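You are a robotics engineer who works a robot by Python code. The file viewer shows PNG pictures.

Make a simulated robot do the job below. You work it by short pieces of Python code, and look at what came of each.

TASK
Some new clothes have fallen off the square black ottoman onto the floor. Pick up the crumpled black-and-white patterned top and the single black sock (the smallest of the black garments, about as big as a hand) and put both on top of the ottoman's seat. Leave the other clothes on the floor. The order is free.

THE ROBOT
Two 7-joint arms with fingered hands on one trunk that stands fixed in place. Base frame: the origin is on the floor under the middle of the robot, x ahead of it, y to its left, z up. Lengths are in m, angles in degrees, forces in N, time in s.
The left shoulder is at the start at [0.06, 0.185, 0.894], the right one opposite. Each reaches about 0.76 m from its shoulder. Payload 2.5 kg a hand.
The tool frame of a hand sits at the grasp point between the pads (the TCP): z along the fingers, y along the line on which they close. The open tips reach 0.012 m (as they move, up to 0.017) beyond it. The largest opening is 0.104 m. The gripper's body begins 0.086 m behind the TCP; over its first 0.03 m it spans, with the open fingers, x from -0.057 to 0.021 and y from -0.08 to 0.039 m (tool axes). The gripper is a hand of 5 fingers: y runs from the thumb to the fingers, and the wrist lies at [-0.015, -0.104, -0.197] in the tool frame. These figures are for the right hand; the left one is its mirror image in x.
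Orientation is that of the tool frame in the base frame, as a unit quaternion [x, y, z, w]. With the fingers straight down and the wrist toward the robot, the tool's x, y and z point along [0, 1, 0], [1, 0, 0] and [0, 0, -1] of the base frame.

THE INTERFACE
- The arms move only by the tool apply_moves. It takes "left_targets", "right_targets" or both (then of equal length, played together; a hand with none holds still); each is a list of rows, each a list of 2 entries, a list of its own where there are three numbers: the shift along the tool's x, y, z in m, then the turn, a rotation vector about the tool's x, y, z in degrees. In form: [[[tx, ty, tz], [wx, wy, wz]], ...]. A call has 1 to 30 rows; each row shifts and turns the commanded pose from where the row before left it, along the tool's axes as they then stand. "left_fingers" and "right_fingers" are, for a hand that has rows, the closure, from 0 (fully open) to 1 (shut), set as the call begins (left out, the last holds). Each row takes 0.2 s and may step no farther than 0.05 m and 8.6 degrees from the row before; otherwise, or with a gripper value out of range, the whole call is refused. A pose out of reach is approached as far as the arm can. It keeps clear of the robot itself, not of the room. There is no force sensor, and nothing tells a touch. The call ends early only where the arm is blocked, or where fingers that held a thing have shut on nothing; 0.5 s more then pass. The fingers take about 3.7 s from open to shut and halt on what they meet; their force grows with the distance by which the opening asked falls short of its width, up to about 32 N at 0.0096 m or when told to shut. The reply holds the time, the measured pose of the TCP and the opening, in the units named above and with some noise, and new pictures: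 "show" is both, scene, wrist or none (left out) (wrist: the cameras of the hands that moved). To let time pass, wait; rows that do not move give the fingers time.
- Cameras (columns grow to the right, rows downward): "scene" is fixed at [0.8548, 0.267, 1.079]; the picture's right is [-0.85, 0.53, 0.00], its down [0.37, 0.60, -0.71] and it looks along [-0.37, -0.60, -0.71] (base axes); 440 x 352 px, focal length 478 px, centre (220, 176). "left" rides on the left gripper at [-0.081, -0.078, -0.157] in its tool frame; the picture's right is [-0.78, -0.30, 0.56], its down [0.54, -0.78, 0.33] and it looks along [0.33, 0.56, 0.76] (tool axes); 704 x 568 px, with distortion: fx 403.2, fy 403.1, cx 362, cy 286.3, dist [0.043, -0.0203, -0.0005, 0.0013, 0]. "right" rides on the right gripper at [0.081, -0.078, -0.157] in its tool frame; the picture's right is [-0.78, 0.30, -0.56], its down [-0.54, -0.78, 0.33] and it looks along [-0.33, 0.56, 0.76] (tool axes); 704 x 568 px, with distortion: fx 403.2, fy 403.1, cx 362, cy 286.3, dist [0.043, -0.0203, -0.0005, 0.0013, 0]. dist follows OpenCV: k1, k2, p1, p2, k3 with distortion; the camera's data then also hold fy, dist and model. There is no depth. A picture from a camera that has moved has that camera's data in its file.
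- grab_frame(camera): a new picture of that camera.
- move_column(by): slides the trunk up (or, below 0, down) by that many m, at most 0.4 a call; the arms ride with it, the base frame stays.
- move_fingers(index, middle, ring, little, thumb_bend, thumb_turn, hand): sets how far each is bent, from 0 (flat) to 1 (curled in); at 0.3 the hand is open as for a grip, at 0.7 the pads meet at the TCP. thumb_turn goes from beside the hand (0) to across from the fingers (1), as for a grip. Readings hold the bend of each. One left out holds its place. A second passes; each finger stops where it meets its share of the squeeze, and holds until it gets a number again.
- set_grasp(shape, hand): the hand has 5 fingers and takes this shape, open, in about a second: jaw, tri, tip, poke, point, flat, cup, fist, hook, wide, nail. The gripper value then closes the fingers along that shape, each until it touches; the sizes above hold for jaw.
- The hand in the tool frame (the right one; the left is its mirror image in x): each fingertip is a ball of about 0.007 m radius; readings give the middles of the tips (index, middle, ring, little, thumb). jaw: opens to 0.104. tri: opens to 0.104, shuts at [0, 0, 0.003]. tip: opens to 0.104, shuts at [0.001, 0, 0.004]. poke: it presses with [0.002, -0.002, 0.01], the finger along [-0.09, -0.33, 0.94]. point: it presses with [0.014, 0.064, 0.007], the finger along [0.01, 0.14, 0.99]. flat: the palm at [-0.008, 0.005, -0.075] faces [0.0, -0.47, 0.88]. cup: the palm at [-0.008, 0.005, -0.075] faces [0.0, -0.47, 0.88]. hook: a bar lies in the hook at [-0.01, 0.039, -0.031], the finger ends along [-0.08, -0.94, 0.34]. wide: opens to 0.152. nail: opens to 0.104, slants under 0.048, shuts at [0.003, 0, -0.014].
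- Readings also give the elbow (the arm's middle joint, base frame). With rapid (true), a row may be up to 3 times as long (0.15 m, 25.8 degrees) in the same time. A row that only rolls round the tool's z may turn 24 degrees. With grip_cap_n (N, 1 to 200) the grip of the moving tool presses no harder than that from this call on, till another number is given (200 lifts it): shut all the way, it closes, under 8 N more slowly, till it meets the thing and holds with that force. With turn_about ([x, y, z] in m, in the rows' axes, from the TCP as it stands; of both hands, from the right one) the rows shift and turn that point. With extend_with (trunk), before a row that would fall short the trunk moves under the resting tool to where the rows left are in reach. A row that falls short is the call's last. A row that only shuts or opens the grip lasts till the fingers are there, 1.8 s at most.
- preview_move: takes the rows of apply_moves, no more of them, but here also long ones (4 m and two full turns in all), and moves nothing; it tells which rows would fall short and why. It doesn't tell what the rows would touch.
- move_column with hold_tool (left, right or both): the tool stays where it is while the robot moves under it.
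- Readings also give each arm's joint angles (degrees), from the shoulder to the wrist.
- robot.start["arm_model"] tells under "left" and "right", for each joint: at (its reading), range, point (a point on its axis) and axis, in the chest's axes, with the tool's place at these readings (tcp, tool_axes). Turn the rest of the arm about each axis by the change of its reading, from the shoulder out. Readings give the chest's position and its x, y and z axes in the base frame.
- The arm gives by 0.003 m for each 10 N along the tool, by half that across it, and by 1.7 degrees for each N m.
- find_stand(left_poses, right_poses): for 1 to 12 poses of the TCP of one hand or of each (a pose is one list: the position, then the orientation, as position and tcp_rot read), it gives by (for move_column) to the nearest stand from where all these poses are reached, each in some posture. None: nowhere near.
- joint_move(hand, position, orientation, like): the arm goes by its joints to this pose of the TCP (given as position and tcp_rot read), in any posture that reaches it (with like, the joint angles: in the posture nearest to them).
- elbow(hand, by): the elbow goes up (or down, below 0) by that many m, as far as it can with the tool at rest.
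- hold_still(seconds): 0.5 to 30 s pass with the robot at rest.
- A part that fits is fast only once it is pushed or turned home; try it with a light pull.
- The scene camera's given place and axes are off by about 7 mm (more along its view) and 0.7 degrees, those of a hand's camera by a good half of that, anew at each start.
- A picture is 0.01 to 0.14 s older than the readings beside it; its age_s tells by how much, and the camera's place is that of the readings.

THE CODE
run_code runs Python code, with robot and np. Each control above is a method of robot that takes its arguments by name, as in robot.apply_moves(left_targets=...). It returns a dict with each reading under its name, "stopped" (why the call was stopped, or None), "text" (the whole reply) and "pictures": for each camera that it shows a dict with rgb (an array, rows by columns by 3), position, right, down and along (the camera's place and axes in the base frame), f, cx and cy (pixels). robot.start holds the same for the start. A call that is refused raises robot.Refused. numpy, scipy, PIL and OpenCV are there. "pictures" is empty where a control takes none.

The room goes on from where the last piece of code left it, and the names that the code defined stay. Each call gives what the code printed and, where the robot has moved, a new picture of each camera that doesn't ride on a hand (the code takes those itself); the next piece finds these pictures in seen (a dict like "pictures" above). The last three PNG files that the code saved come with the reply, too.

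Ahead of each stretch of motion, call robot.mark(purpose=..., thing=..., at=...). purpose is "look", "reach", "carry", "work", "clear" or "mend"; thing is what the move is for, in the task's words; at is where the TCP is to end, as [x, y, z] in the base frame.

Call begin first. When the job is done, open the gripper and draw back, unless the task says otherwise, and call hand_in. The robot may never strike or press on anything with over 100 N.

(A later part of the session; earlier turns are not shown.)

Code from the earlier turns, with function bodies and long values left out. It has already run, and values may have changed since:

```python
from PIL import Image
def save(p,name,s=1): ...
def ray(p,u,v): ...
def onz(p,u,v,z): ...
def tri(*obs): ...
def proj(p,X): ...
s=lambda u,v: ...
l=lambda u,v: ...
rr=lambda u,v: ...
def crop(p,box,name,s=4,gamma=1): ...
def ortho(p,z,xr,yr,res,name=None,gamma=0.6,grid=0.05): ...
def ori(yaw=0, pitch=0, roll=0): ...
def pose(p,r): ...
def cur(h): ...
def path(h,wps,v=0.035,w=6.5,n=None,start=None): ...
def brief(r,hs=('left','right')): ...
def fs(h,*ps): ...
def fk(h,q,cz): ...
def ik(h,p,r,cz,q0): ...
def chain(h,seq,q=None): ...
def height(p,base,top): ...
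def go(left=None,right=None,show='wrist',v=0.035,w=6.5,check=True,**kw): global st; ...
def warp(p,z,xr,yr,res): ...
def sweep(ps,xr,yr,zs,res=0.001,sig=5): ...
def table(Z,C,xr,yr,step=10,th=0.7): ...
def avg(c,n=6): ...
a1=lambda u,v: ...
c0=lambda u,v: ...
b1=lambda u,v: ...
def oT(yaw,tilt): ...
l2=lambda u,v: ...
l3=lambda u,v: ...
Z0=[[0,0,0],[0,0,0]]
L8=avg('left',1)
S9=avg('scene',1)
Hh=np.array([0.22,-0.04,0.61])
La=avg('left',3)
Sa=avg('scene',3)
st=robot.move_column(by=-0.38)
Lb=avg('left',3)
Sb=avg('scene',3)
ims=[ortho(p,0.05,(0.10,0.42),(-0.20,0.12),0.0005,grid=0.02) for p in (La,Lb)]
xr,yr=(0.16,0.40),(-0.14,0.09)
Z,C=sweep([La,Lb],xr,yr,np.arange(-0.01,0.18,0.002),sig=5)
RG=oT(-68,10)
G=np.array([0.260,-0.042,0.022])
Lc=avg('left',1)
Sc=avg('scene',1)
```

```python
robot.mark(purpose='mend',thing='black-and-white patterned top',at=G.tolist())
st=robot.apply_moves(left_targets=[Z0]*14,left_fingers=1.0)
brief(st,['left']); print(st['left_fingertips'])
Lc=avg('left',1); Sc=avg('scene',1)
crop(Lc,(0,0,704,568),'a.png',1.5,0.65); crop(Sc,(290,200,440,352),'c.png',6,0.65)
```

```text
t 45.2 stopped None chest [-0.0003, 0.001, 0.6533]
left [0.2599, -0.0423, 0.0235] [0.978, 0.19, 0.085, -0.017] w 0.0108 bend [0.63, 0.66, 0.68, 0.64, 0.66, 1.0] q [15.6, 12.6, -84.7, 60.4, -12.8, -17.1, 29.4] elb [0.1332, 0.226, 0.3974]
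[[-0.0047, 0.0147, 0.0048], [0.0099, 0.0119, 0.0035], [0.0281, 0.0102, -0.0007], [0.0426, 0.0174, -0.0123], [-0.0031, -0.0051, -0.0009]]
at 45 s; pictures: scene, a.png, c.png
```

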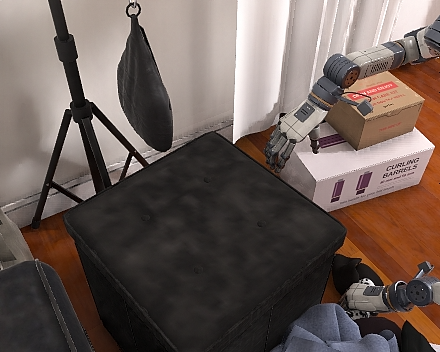

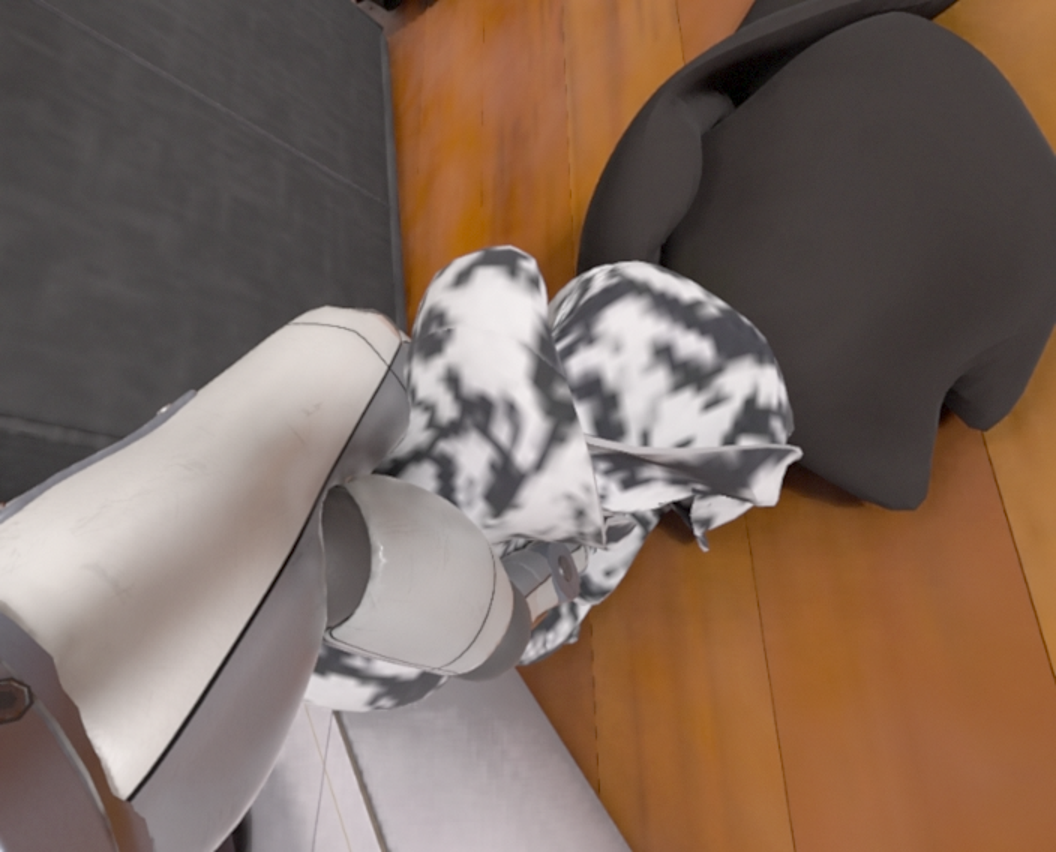

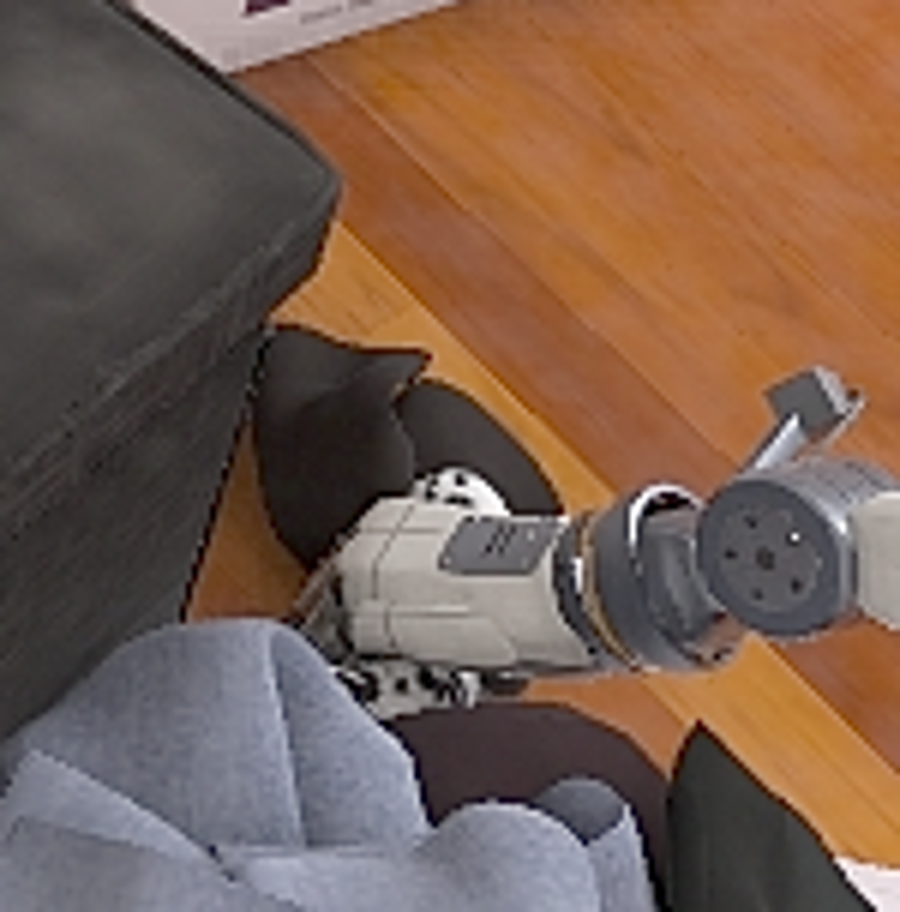

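```python
U=np.array([0.22,-0.045,0.24])
robot.mark(purpose='carry',thing='black-and-white patterned top',at=U.tolist())
r=go(left=[([0.236,-0.04,0.10],RG),(U,oT(-72,18))],v=0.018)
print(st['left_fingertips'])
Lc=avg('left',1); Sc=avg('scene',1)
crop(Lc,(0,0,704,568),'a.png',1.5,0.65); crop(Sc,(290,200,440,352),'c.png',6,0.65)
```

```text
t 49.0 stopped None chest [-0.0003, 0.001, 0.6528]
left [0.2194, -0.0457, 0.238] [0.976, 0.155, 0.153, -0.023] w 0.0098 bend [0.63, 0.67, 0.71, 0.68, 0.67, 1.0] q [20.5, 29.7, -89.8, 125.5, -7.8, -65.9, 18.7] elb [0.1458, 0.3005, 0.4252]
[[-0.0046, 0.0151, 0.005], [0.0113, 0.0121, 0.0034], [0.0272, 0.0068, -0.0014], [0.0422, 0.0123, -0.0121], [-0.003, -0.0034, -0.0007]]
at 49 s; pictures: scene, a.png, c.png
```

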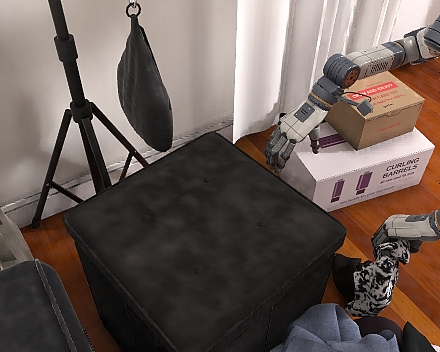

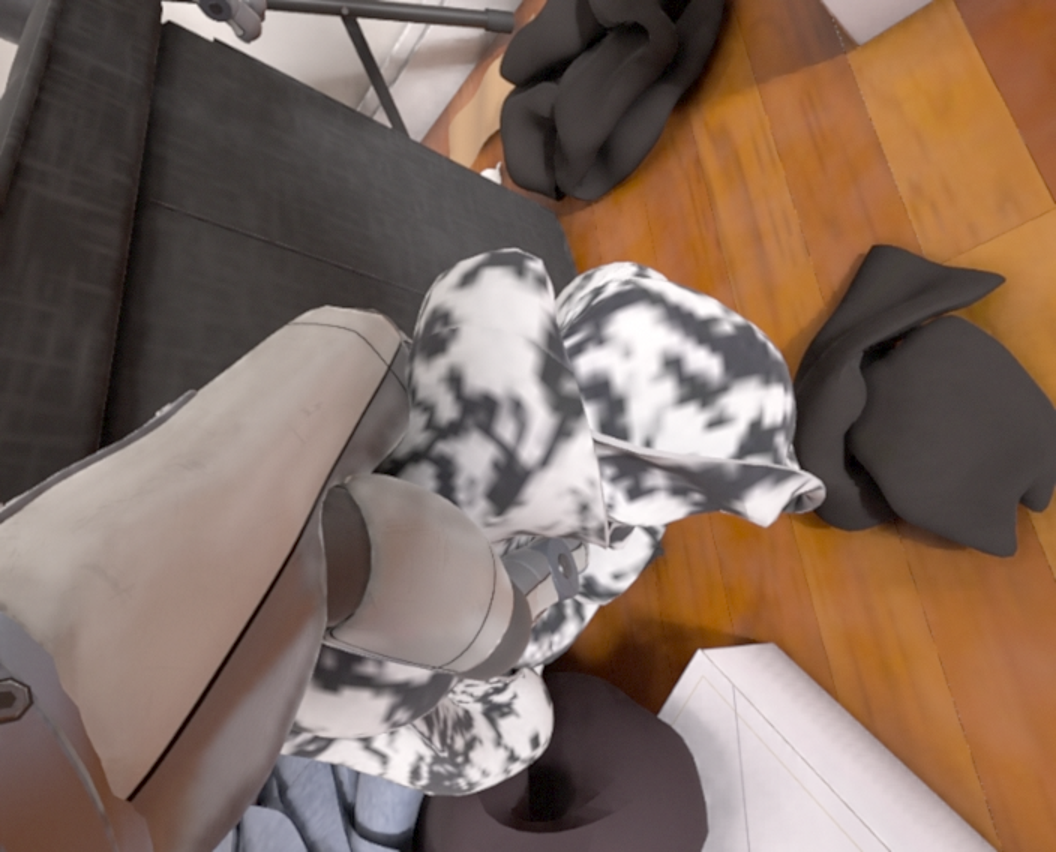

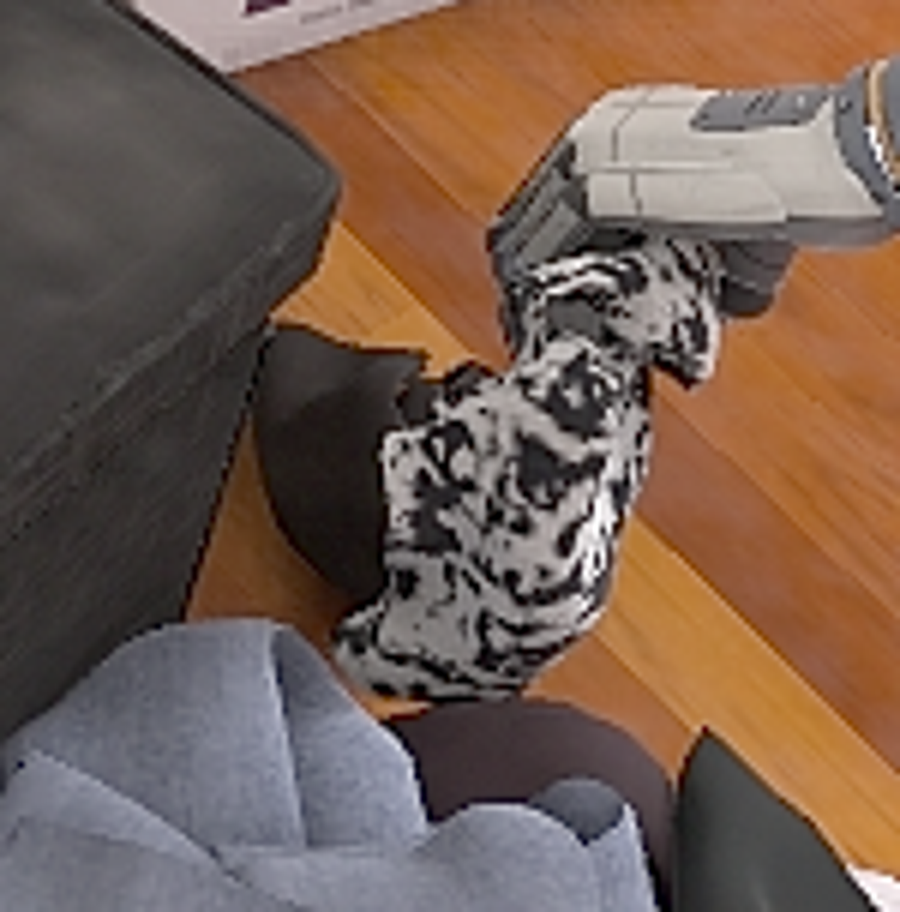

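```python
p_before=np.array(st['left_position'])
robot.mark(purpose='carry',thing='black-and-white patterned top',at=[0.22,-0.045,0.56])
st=robot.move_column(by=0.32); brief(st)
print(st['left_fingertips'])
Ld=avg('left',1); Sd=avg('scene',1); Rd=avg('right',1)
crop(Ld,(0,0,704,568),'a.png',1.5,0.65); crop(Sd,(290,100,440,252),'c.png',6,0.65); crop(Rd,(0,0,704,568),'b.png',1.5,0.65)
```

```text
t 53.7 stopped None chest [0.0006, 0.0012, 0.9725]
left [0.2209, -0.0452, 0.5561] [0.976, 0.155, 0.154, -0.024] w 0.0082 bend [0.62, 0.67, 0.71, 0.68, 0.67, 1.0] q [20.6, 29.6, -90.1, 125.2, -7.9, -65.8, 19.1] elb [0.1454, 0.2983, 0.7457]
right [0.2594, -0.3295, 0.6387] [0.707, 0.707, 0.0, -0.001] w 0.1036 bend [0.3, 0.3, 0.3, 0.3, 0.3, 0.97] q [-52.2, 32.7, 37.8, 136.9, 46.8, -58.2, 2.8] elb [-0.1056, -0.3414, 0.8244]
[[-0.0062, 0.0147, 0.0056], [0.0123, 0.0112, 0.0043], [0.0272, 0.0044, -0.0012], [0.0422, 0.0123, -0.0121], [-0.004, -0.0053, -0.0003]]
at 54 s; pictures: scene, a.png, c.png, b.png
```

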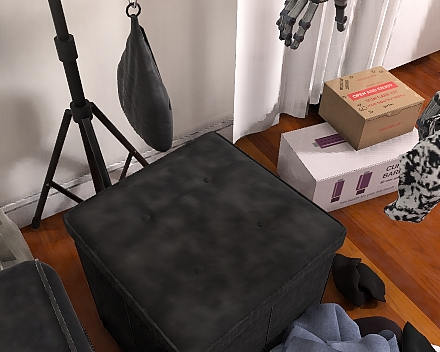

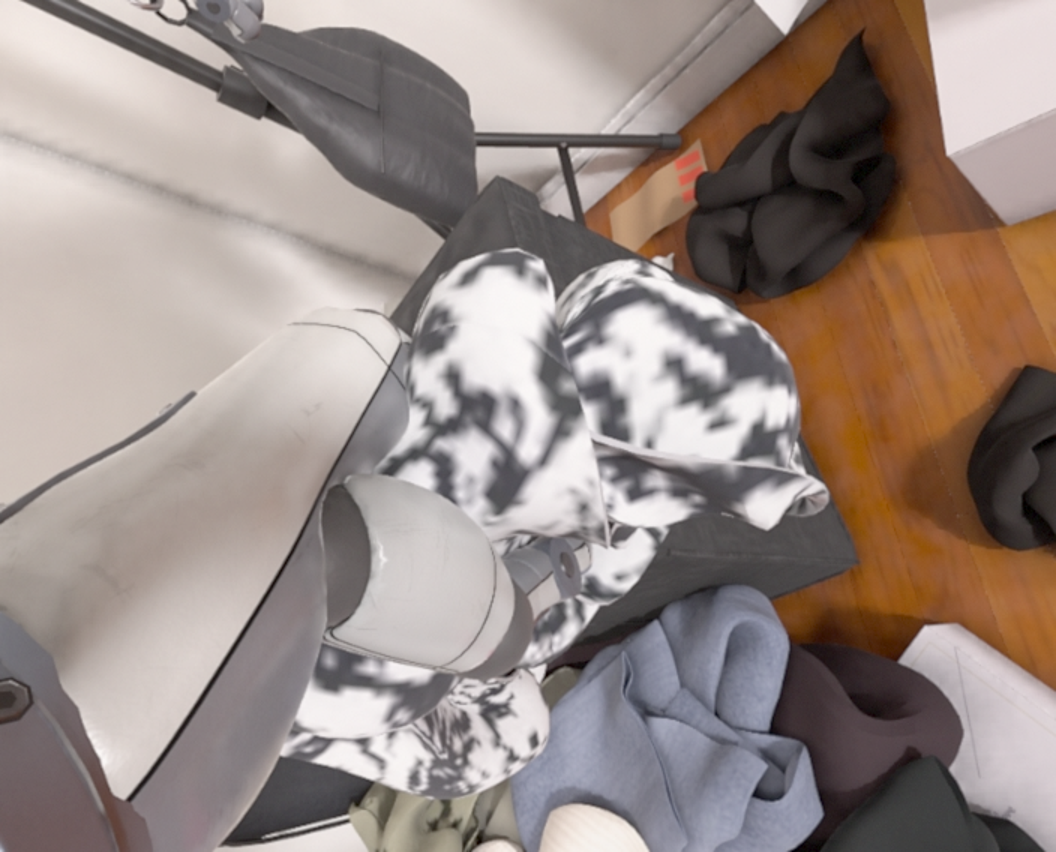

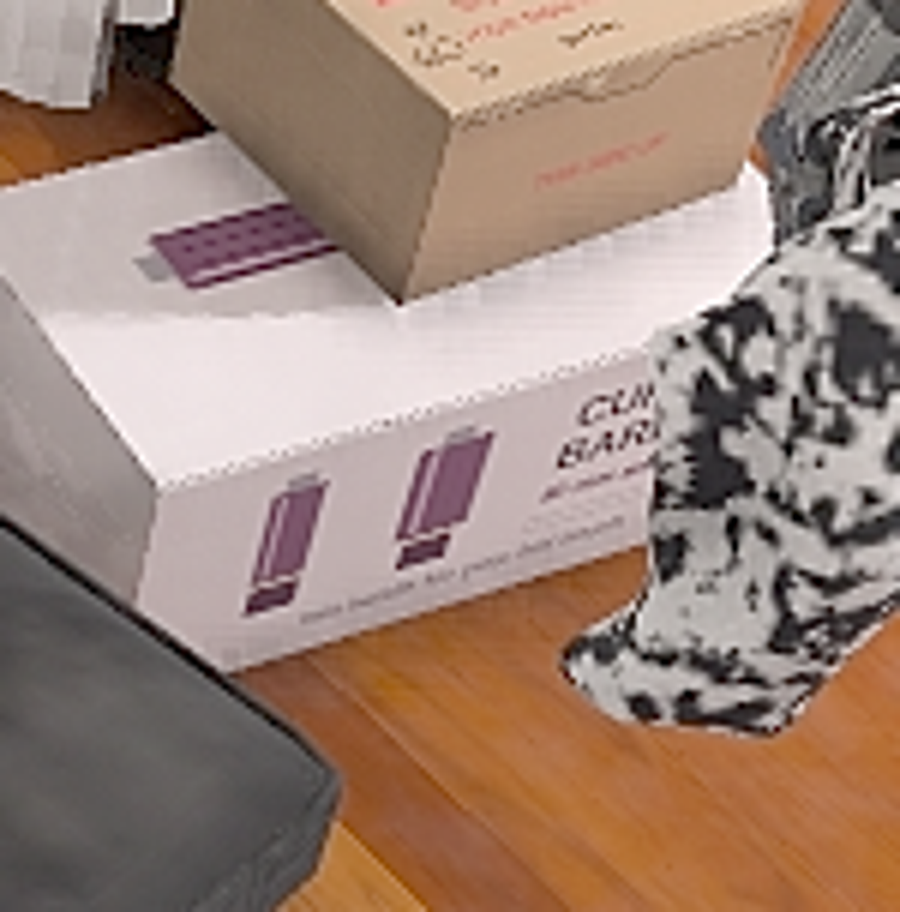

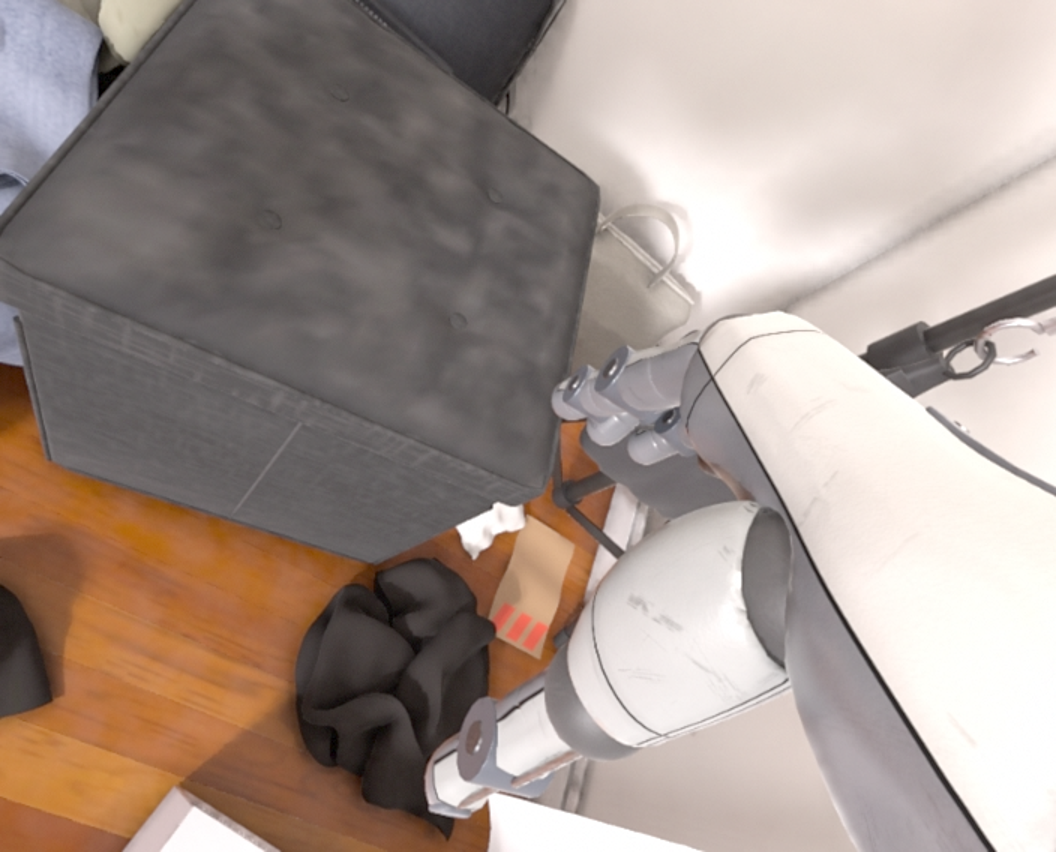

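```python
d=np.array(st['left_position'])-p_before
Sx=dict(Sc); Sx['position']=Sc['position']+d
for a,b in [((335,640),(562,660)),((520,695),(778,730)),((385,435),(655,335)),((545,470),(865,345))]:
    X,e=tri((Sx,290+a[0]/6,200+a[1]/6),(Sd,290+b[0]/6,100+b[1]/6)); print(X-st['left_position'],e)
for o in [(-72,18),(-80,20),(-85,25)]:
  for A,cz in [([0.50,-0.20,0.55],0.9725),([0.50,-0.20,0.58],0.9725),([0.50,-0.20,0.62],0.9725)]:
    q,e,er,pts=ik('left',np.array(A),oT(*o),cz,np.array([55,-5,-85,60,24,-45,-4.])); print(o,A,e.round(3),er.round(1),q.round(0))
```

```text
[ 0.1324  0.0141 -0.0765] [0.002, 0.002]
[ 0.0803  0.0559 -0.0985] [0.0006, 0.0006]
[0.1274 0.0033 0.0347] [0.0026, 0.0026]
[0.1059 0.0458 0.0535] [0.0009, 0.0009]
(-72, 18) [0.5, -0.2, 0.55] 0.0 0.0 [ 53. -22. -74.  27.  46. -32. -26.]
(-72, 18) [0.5, -0.2, 0.58] 0.0 0.0 [ 57. -17. -79.  40.  46. -38. -16.]
(-72, 18) [0.5, -0.2, 0.62] 0.0 0.0 [ 58. -14. -74.  50.  42. -47. -14.]
(-80, 20) [0.5, -0.2, 0.55] 0.0 0.0 [ 53. -21. -71.  27.  53. -32. -43.]
(-80, 20) [0.5, -0.2, 0.58] 0.0 0.0 [ 55. -16. -75.  40.  51. -38. -32.]
(-80, 20) [0.5, -0.2, 0.62] 0.0 0.0 [ 58. -13. -74.  50.  49. -45. -26.]
(-85, 25) [0.5, -0.2, 0.55] 0.0 0.0 [ 52. -18. -77.  34.  53. -30. -43.]
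(-85, 25) [0.5, -0.2, 0.58] 0.0 0.0 [ 55. -13. -79.  44.  50. -35. -34.]
(-85, 25) [0.5, -0.2, 0.62] 0.0 0.0 [ 58. -10. -76.  54.  47. -43. -29.]
at 54 s; pictures: none, as the robot has not moved
```

```python
RP=oT(-85,25); A=np.array([0.505,-0.185,0.57])
robot.mark(purpose='carry',thing='black-and-white patterned top',at=A.tolist())
r=go(left=[(A,RP)],v=0.02)
Le=avg('left',1); Se=avg('scene',1); Re=avg('right',1)
crop(Le,(0,0,704,568),'a.png',1.5,0.65); crop(Re,(0,0,704,568),'b.png',1.5,0.65); crop(Se,(0,0,440,352),'c.png',2.5,0.65)
```

```text
t 58.1 stopped None chest [0.0006, 0.0012, 0.9728]
left [0.5042, -0.1843, 0.5742] [0.974, 0.046, 0.22, -0.01] w 0.0081 bend [0.62, 0.67, 0.71, 0.68, 0.67, 1.0] q [56.6, -9.8, -84.0, 46.9, 52.4, -32.4, -30.9] elb [0.2796, 0.1214, 0.8329]
at 58 s; pictures: scene, a.png, b.png, c.png
```

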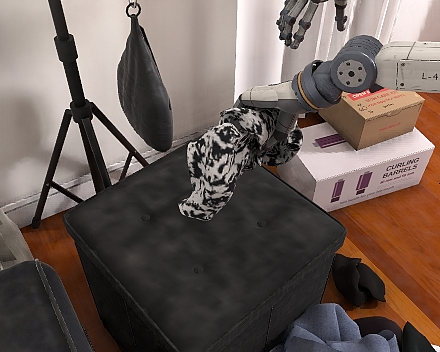

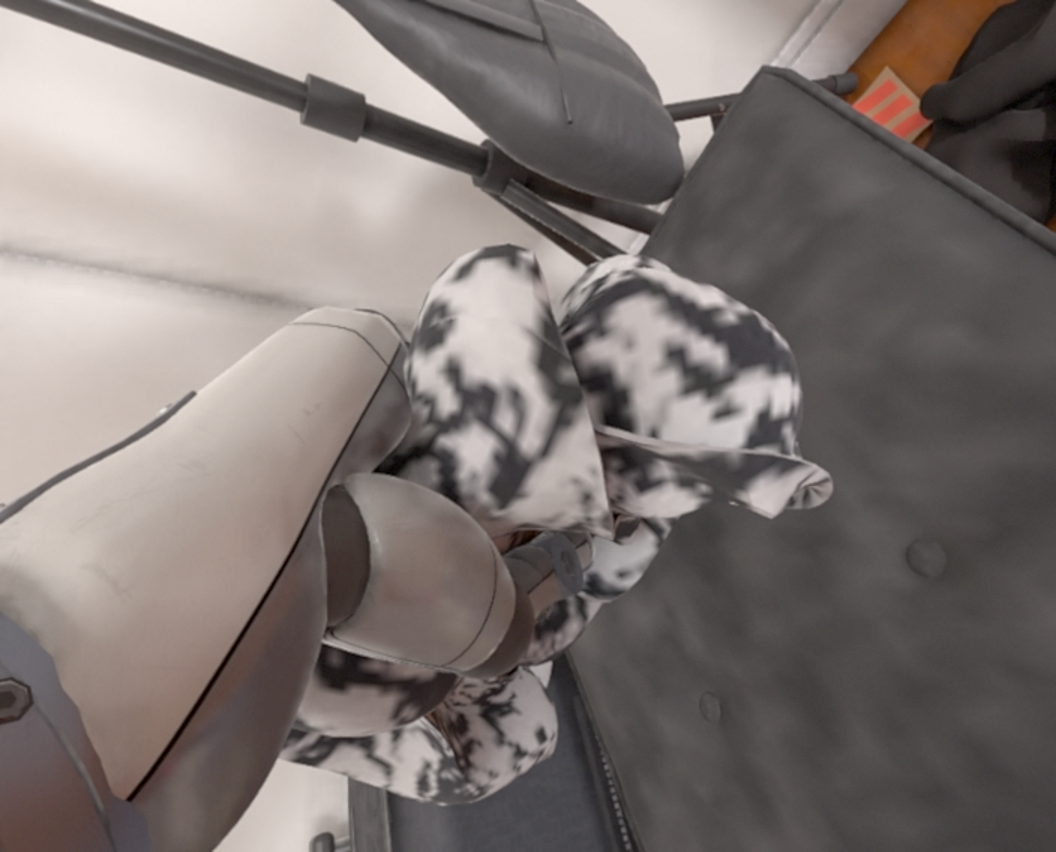

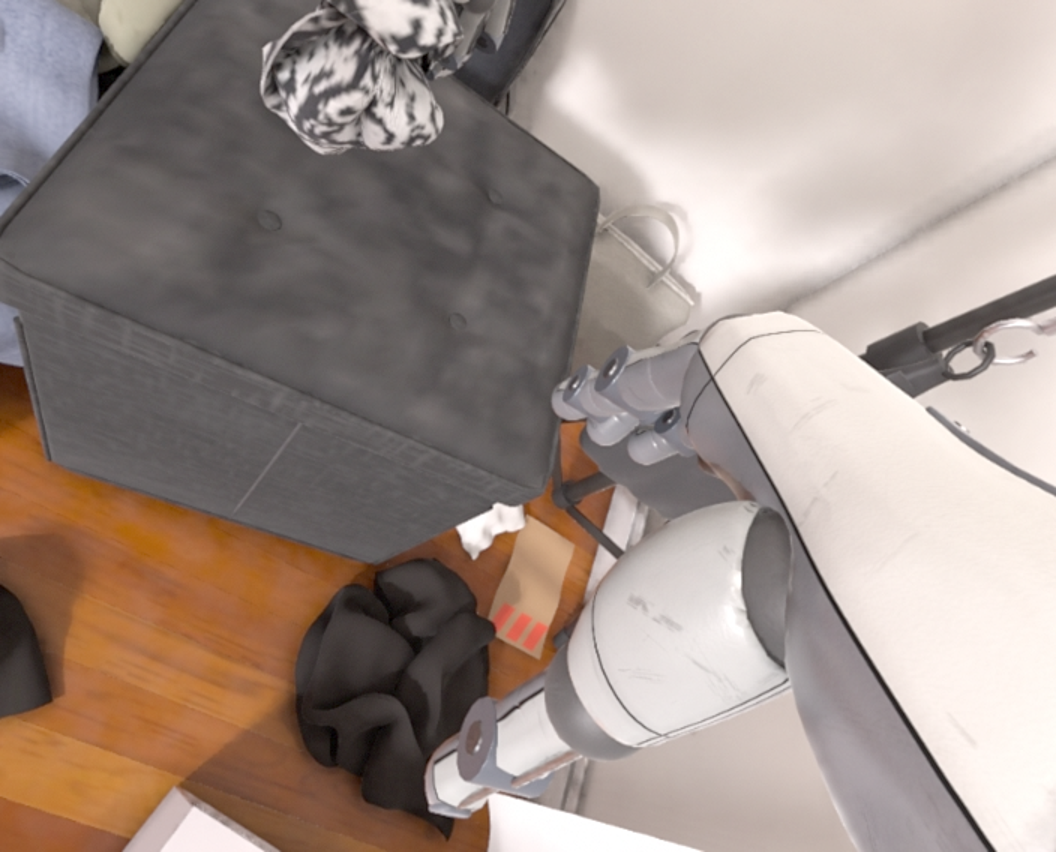

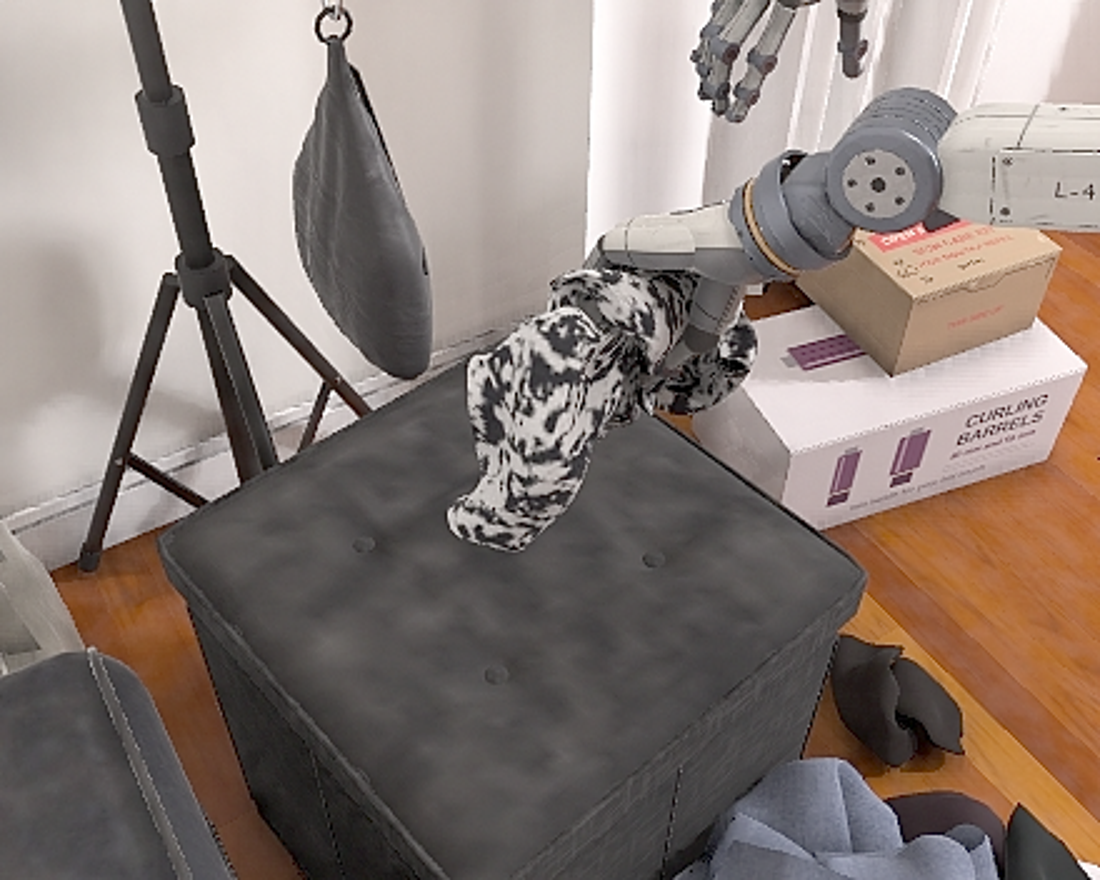

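```python
robot.mark(purpose='carry',thing='black-and-white patterned top',at=[0.505,-0.185,0.428])
st=robot.move_column(by=-0.146); brief(st)
Le=avg('left',1); Se=avg('scene',1); Re=avg('right',1)
crop(Le,(0,0,704,568),'a.png',1.5,0.65); crop(Re,(0,0,704,568),'b.png',1.5,0.65); crop(Se,(0,0,440,352),'c.png',2.5,0.65)
```

```text
t 60.8 stopped None chest [-0.0001, -0.0004, 0.8287]
left [0.5049, -0.1843, 0.4298] [0.974, 0.048, 0.22, -0.007] w 0.0073 bend [0.62, 0.67, 0.71, 0.69, 0.67, 1.0] q [57.1, -9.7, -85.0, 47.0, 53.0, -31.9, -30.2] elb [0.2815, 0.1199, 0.6854]
right [0.2601, -0.3309, 0.4945] [0.707, 0.707, 0.0, 0.0] w 0.1036 bend [0.3, 0.3, 0.3, 0.3, 0.3, 0.97] q [-52.2, 32.6, 37.9, 137.0, 46.9, -58.3, 2.7] elb [-0.1046, -0.3432, 0.6818]
at 61 s; pictures: scene, a.png, b.png, c.png
```

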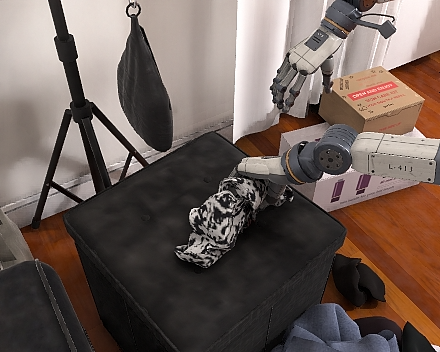

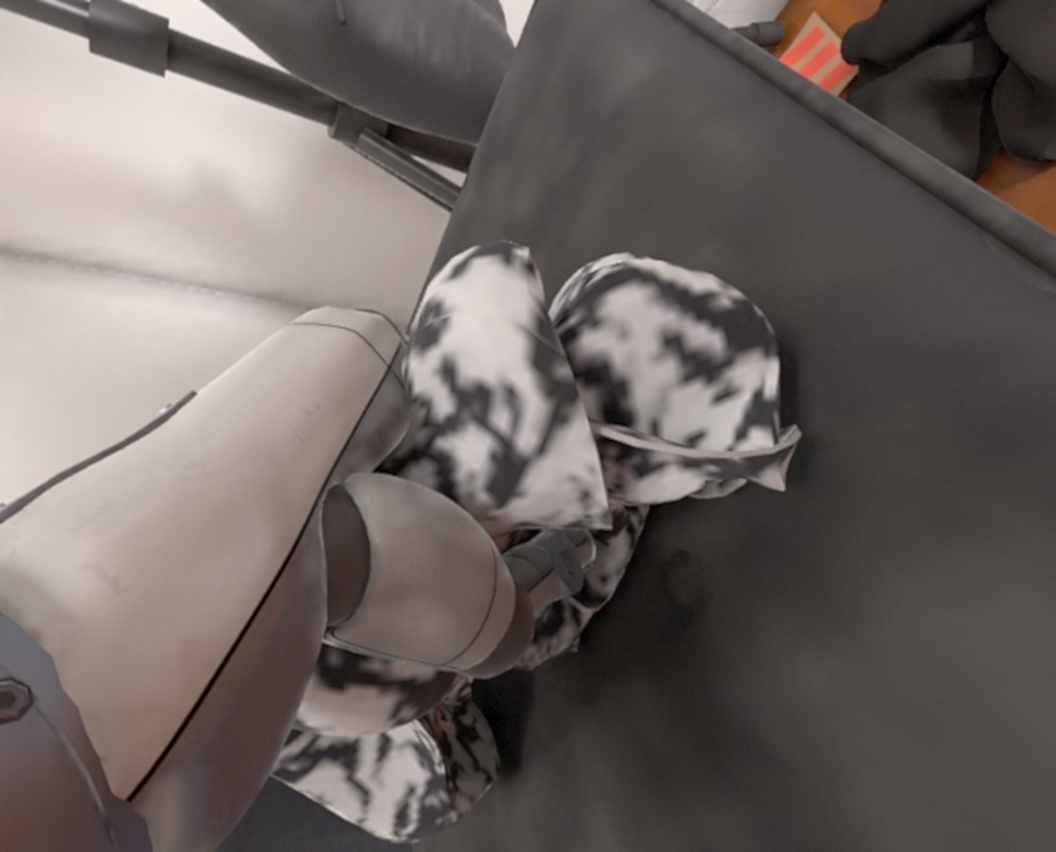

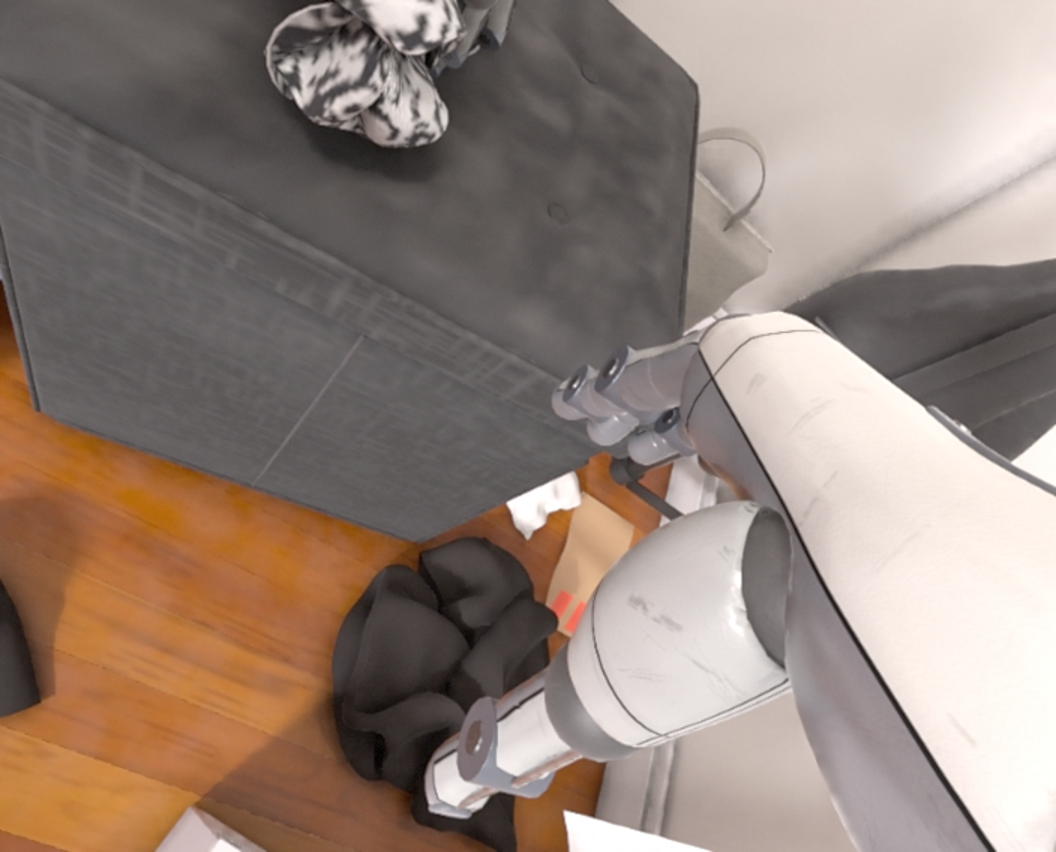

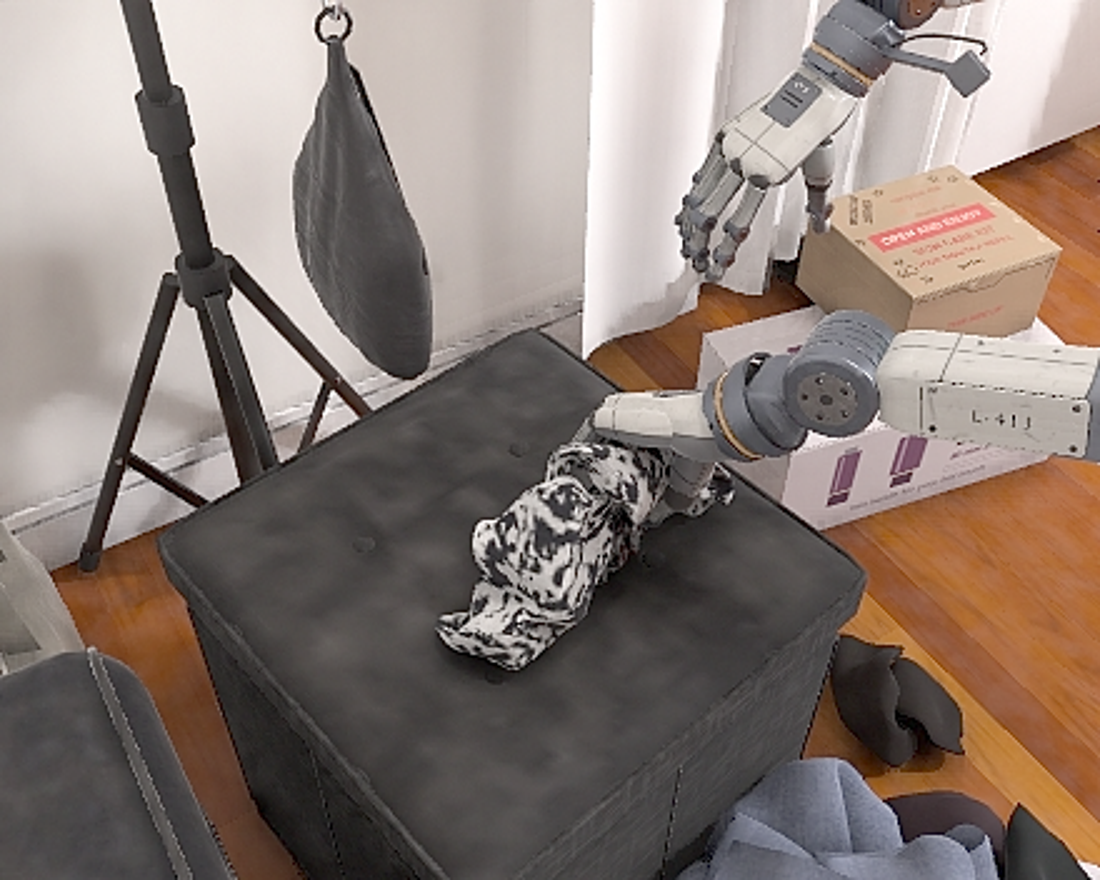

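```python
p,r_=cur('left'); U=p+[-0.015,0.005,0.14]
robot.mark(purpose='clear',thing='black-and-white patterned top',at=U.tolist())
rows=[Z0]*9+path('left',[(U,r_)],v=0.025)
print(robot.preview_move(left_targets=rows)['text'])
st=robot.apply_moves(left_targets=rows,left_fingers=0.1); brief(st)
Le=avg('left',1); Se=avg('scene',3); Re=avg('right',1)
crop(Le,(0,0,704,568),'a.png',1.5,0.65); crop(Re,(0,0,704,568),'b.png',1.5,0.65); crop(Se,(0,0,440,352),'c.png',2.5,0.65)
```

```text
every row is in reach
left fingertips at the last pose, as now bent (base frame): [[0.489, -0.195, 0.559], [0.504, -0.189, 0.569], [0.514, -0.182, 0.58], [0.524, -0.188, 0.598], [0.485, -0.176, 0.565]]
t 65.7 stopped None chest [0.0005, -0.001, 0.8273]
left [0.4907, -0.1788, 0.5675] [0.974, 0.047, 0.221, -0.009] w 0.1368 bend [0.2, 0.21, 0.19, 0.08, 0.0, 1.0] q [72.2, -0.4, -82.6, 74.8, 54.1, -51.0, -13.9] elb [0.3183, 0.1631, 0.7509]
right [0.2603, -0.3308, 0.494] [0.707, 0.707, 0.0, -0.001] w 0.1036 bend [0.3, 0.3, 0.3, 0.3, 0.3, 0.97] q [-52.2, 32.6, 38.0, 137.0, 46.9, -58.3, 2.7] elb [-0.1057, -0.3413, 0.682]
at 66 s; pictures: scene, a.png, b.png, c.png
```

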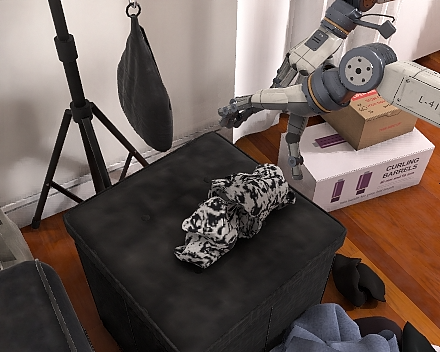

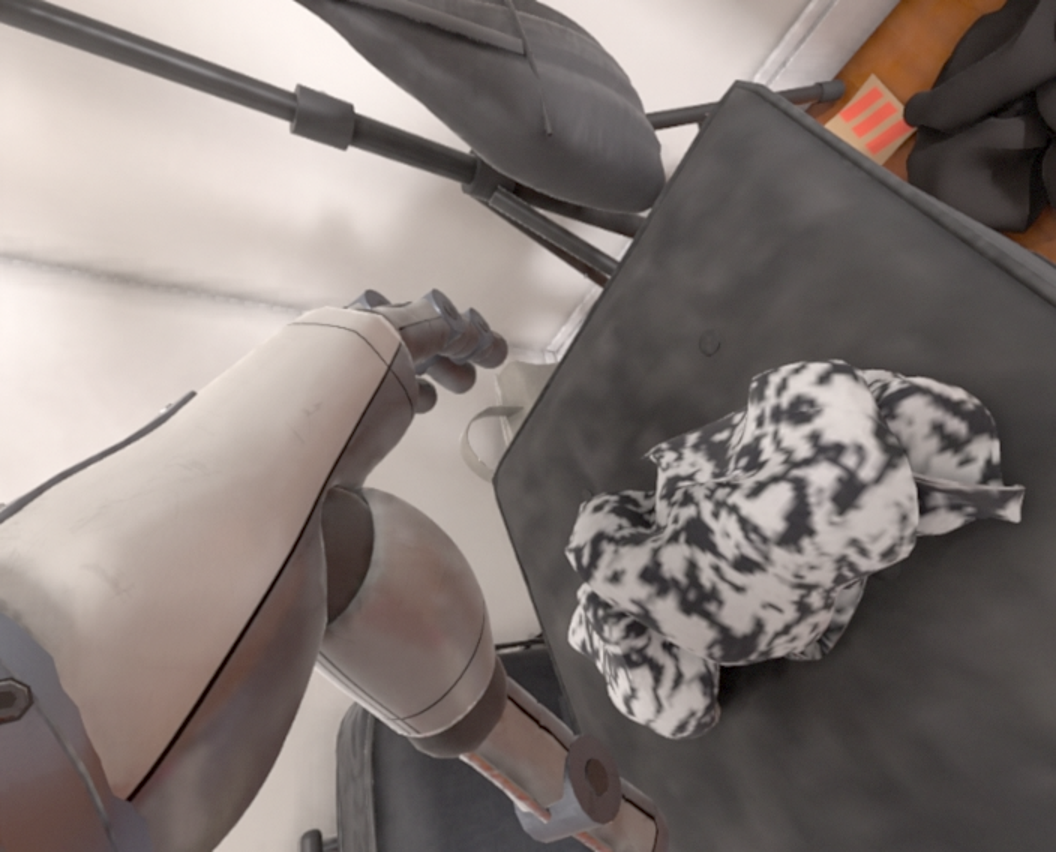

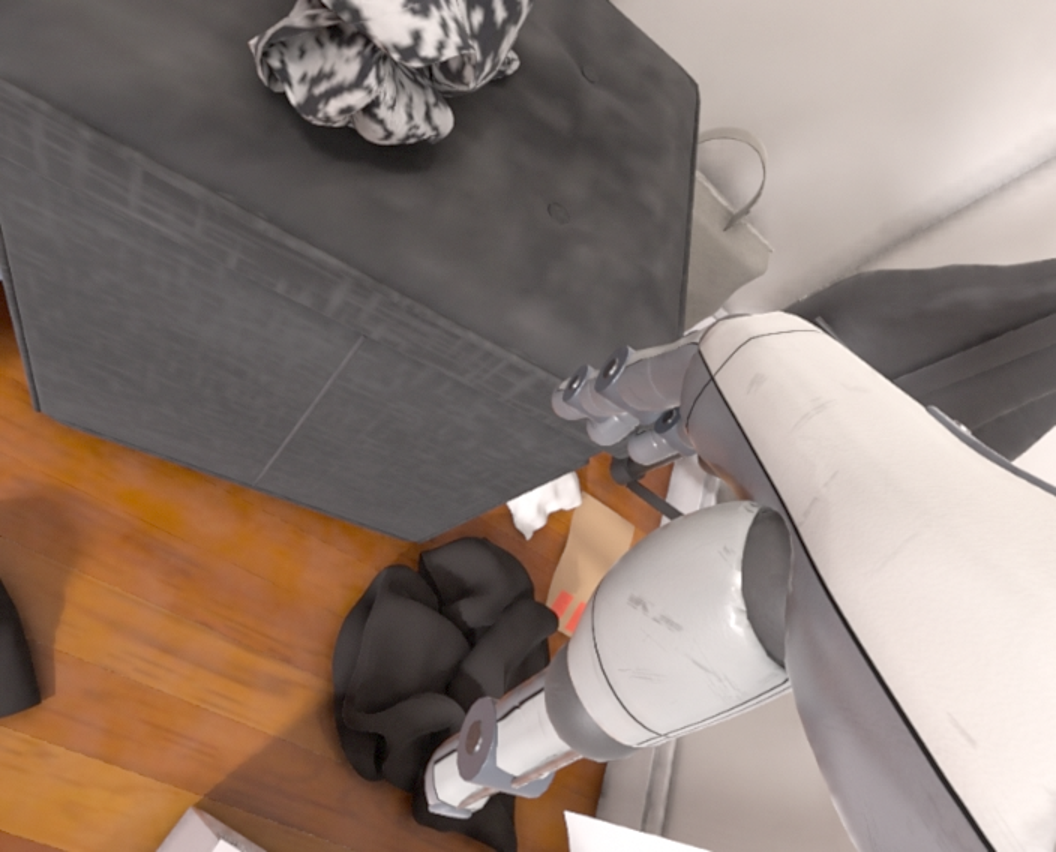

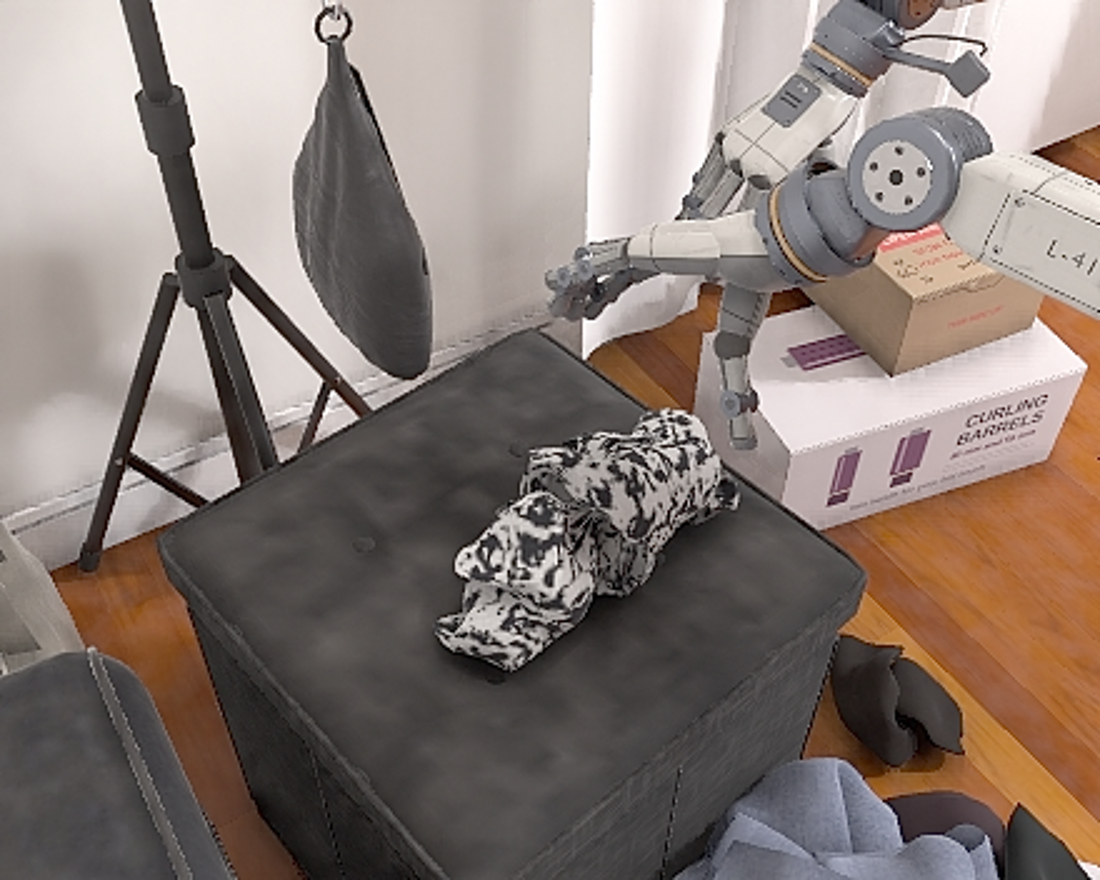

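```python
ims=[ortho(p,0.025,(0.08,0.30),(-0.26,0.0),0.0005,grid=0.02) for p in (Se,Lc)]
Image.fromarray(np.hstack(ims)).save('a.png')
ims=[ortho(p,0.40,(0.33,0.83),(-0.55,0.02),0.001,grid=0.05) for p in (Se,Le)]
Image.fromarray(np.hstack(ims)).save('b.png')
print('bag ring',tri(s(334,24),(Ld,215/1.5,318/1.5)) if 0 else tri(s(334,24),(L8,213/1.5,318/1.5),(Rd,968/1.5,358/1.5)))
print('bag bottom',tri(s(412,378),(Le,660/1.5,185/1.5)))
chain('right',[([0.185,-0.105,0.36],(15,),0.827),([0.185,-0.105,0.017],(15,),0.69),([0.22,-0.2,0.25],(10,10),0.69),([0.3,-0.3,0.5],(0,10),0.87),([0.6,-0.33,0.52],(0,15),0.87),([0.6,-0.33,0.42],(0,15),0.87)])
chain('left',[([0.36,0.15,0.60],(-40,20),0.827)])
```

```text
bag ring (array([ 0.5299, -0.5765,  0.6532]), [0.0058, 0.0013, 0.005])
bag bottom (array([ 0.5281, -0.5045,  0.3336]), [0.0036, 0.0036])
[0.185, -0.105, 0.36] (15,) 0.827 err 0.000 0.0 [-56.  -7.  -5. 127.   6. -36. -24.] elb [-0.15 -0.15  0.66] wr [ 0.09 -0.15  0.56]
[0.185, -0.105, 0.017] (15,) 0.69 err 0.000 0.0 [-26.   1. -11.  60.  14.   2. -20.] elb [-0.04 -0.19  0.44] wr [ 0.09 -0.15  0.21]
[0.22, -0.2, 0.25] (10, 10) 0.69 err 0.000 0.0 [-58.  14.   5. 127.  23. -23. -12.] elb [-0.15 -0.25  0.53] wr [ 0.09 -0.24  0.43]
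[0.3, -0.3, 0.5] (0, 10) 0.87 err 0.000 0.0 [-46.  27.  23. 131.  32. -43.   3.] elb [-0.1  -0.31  0.69] wr [ 0.16 -0.32  0.68]
[0.6, -0.33, 0.52] (0, 15) 0.87 err 0.000 0.0 [ 30.  35. -17.  69.  38. -41.   1.] elb [ 0.19 -0.34  0.68] wr [ 0.45 -0.35  0.68]
[0.6, -0.33, 0.42] (0, 15) 0.87 err 0.000 0.0 [ 33.  28. -22.  43.  52. -21. -18.] elb [ 0.21 -0.3   0.68] wr [ 0.45 -0.35  0.58]
[0.36, 0.15, 0.6] (-40, 20) 0.827 err 0.000 0.0 [ 67.  91. -90. 141.  43. -22.  35.] elb [0.08 0.46 0.82] wr [0.24 0.27 0.75]
at 66 s; pictures: a.png, b.png
```

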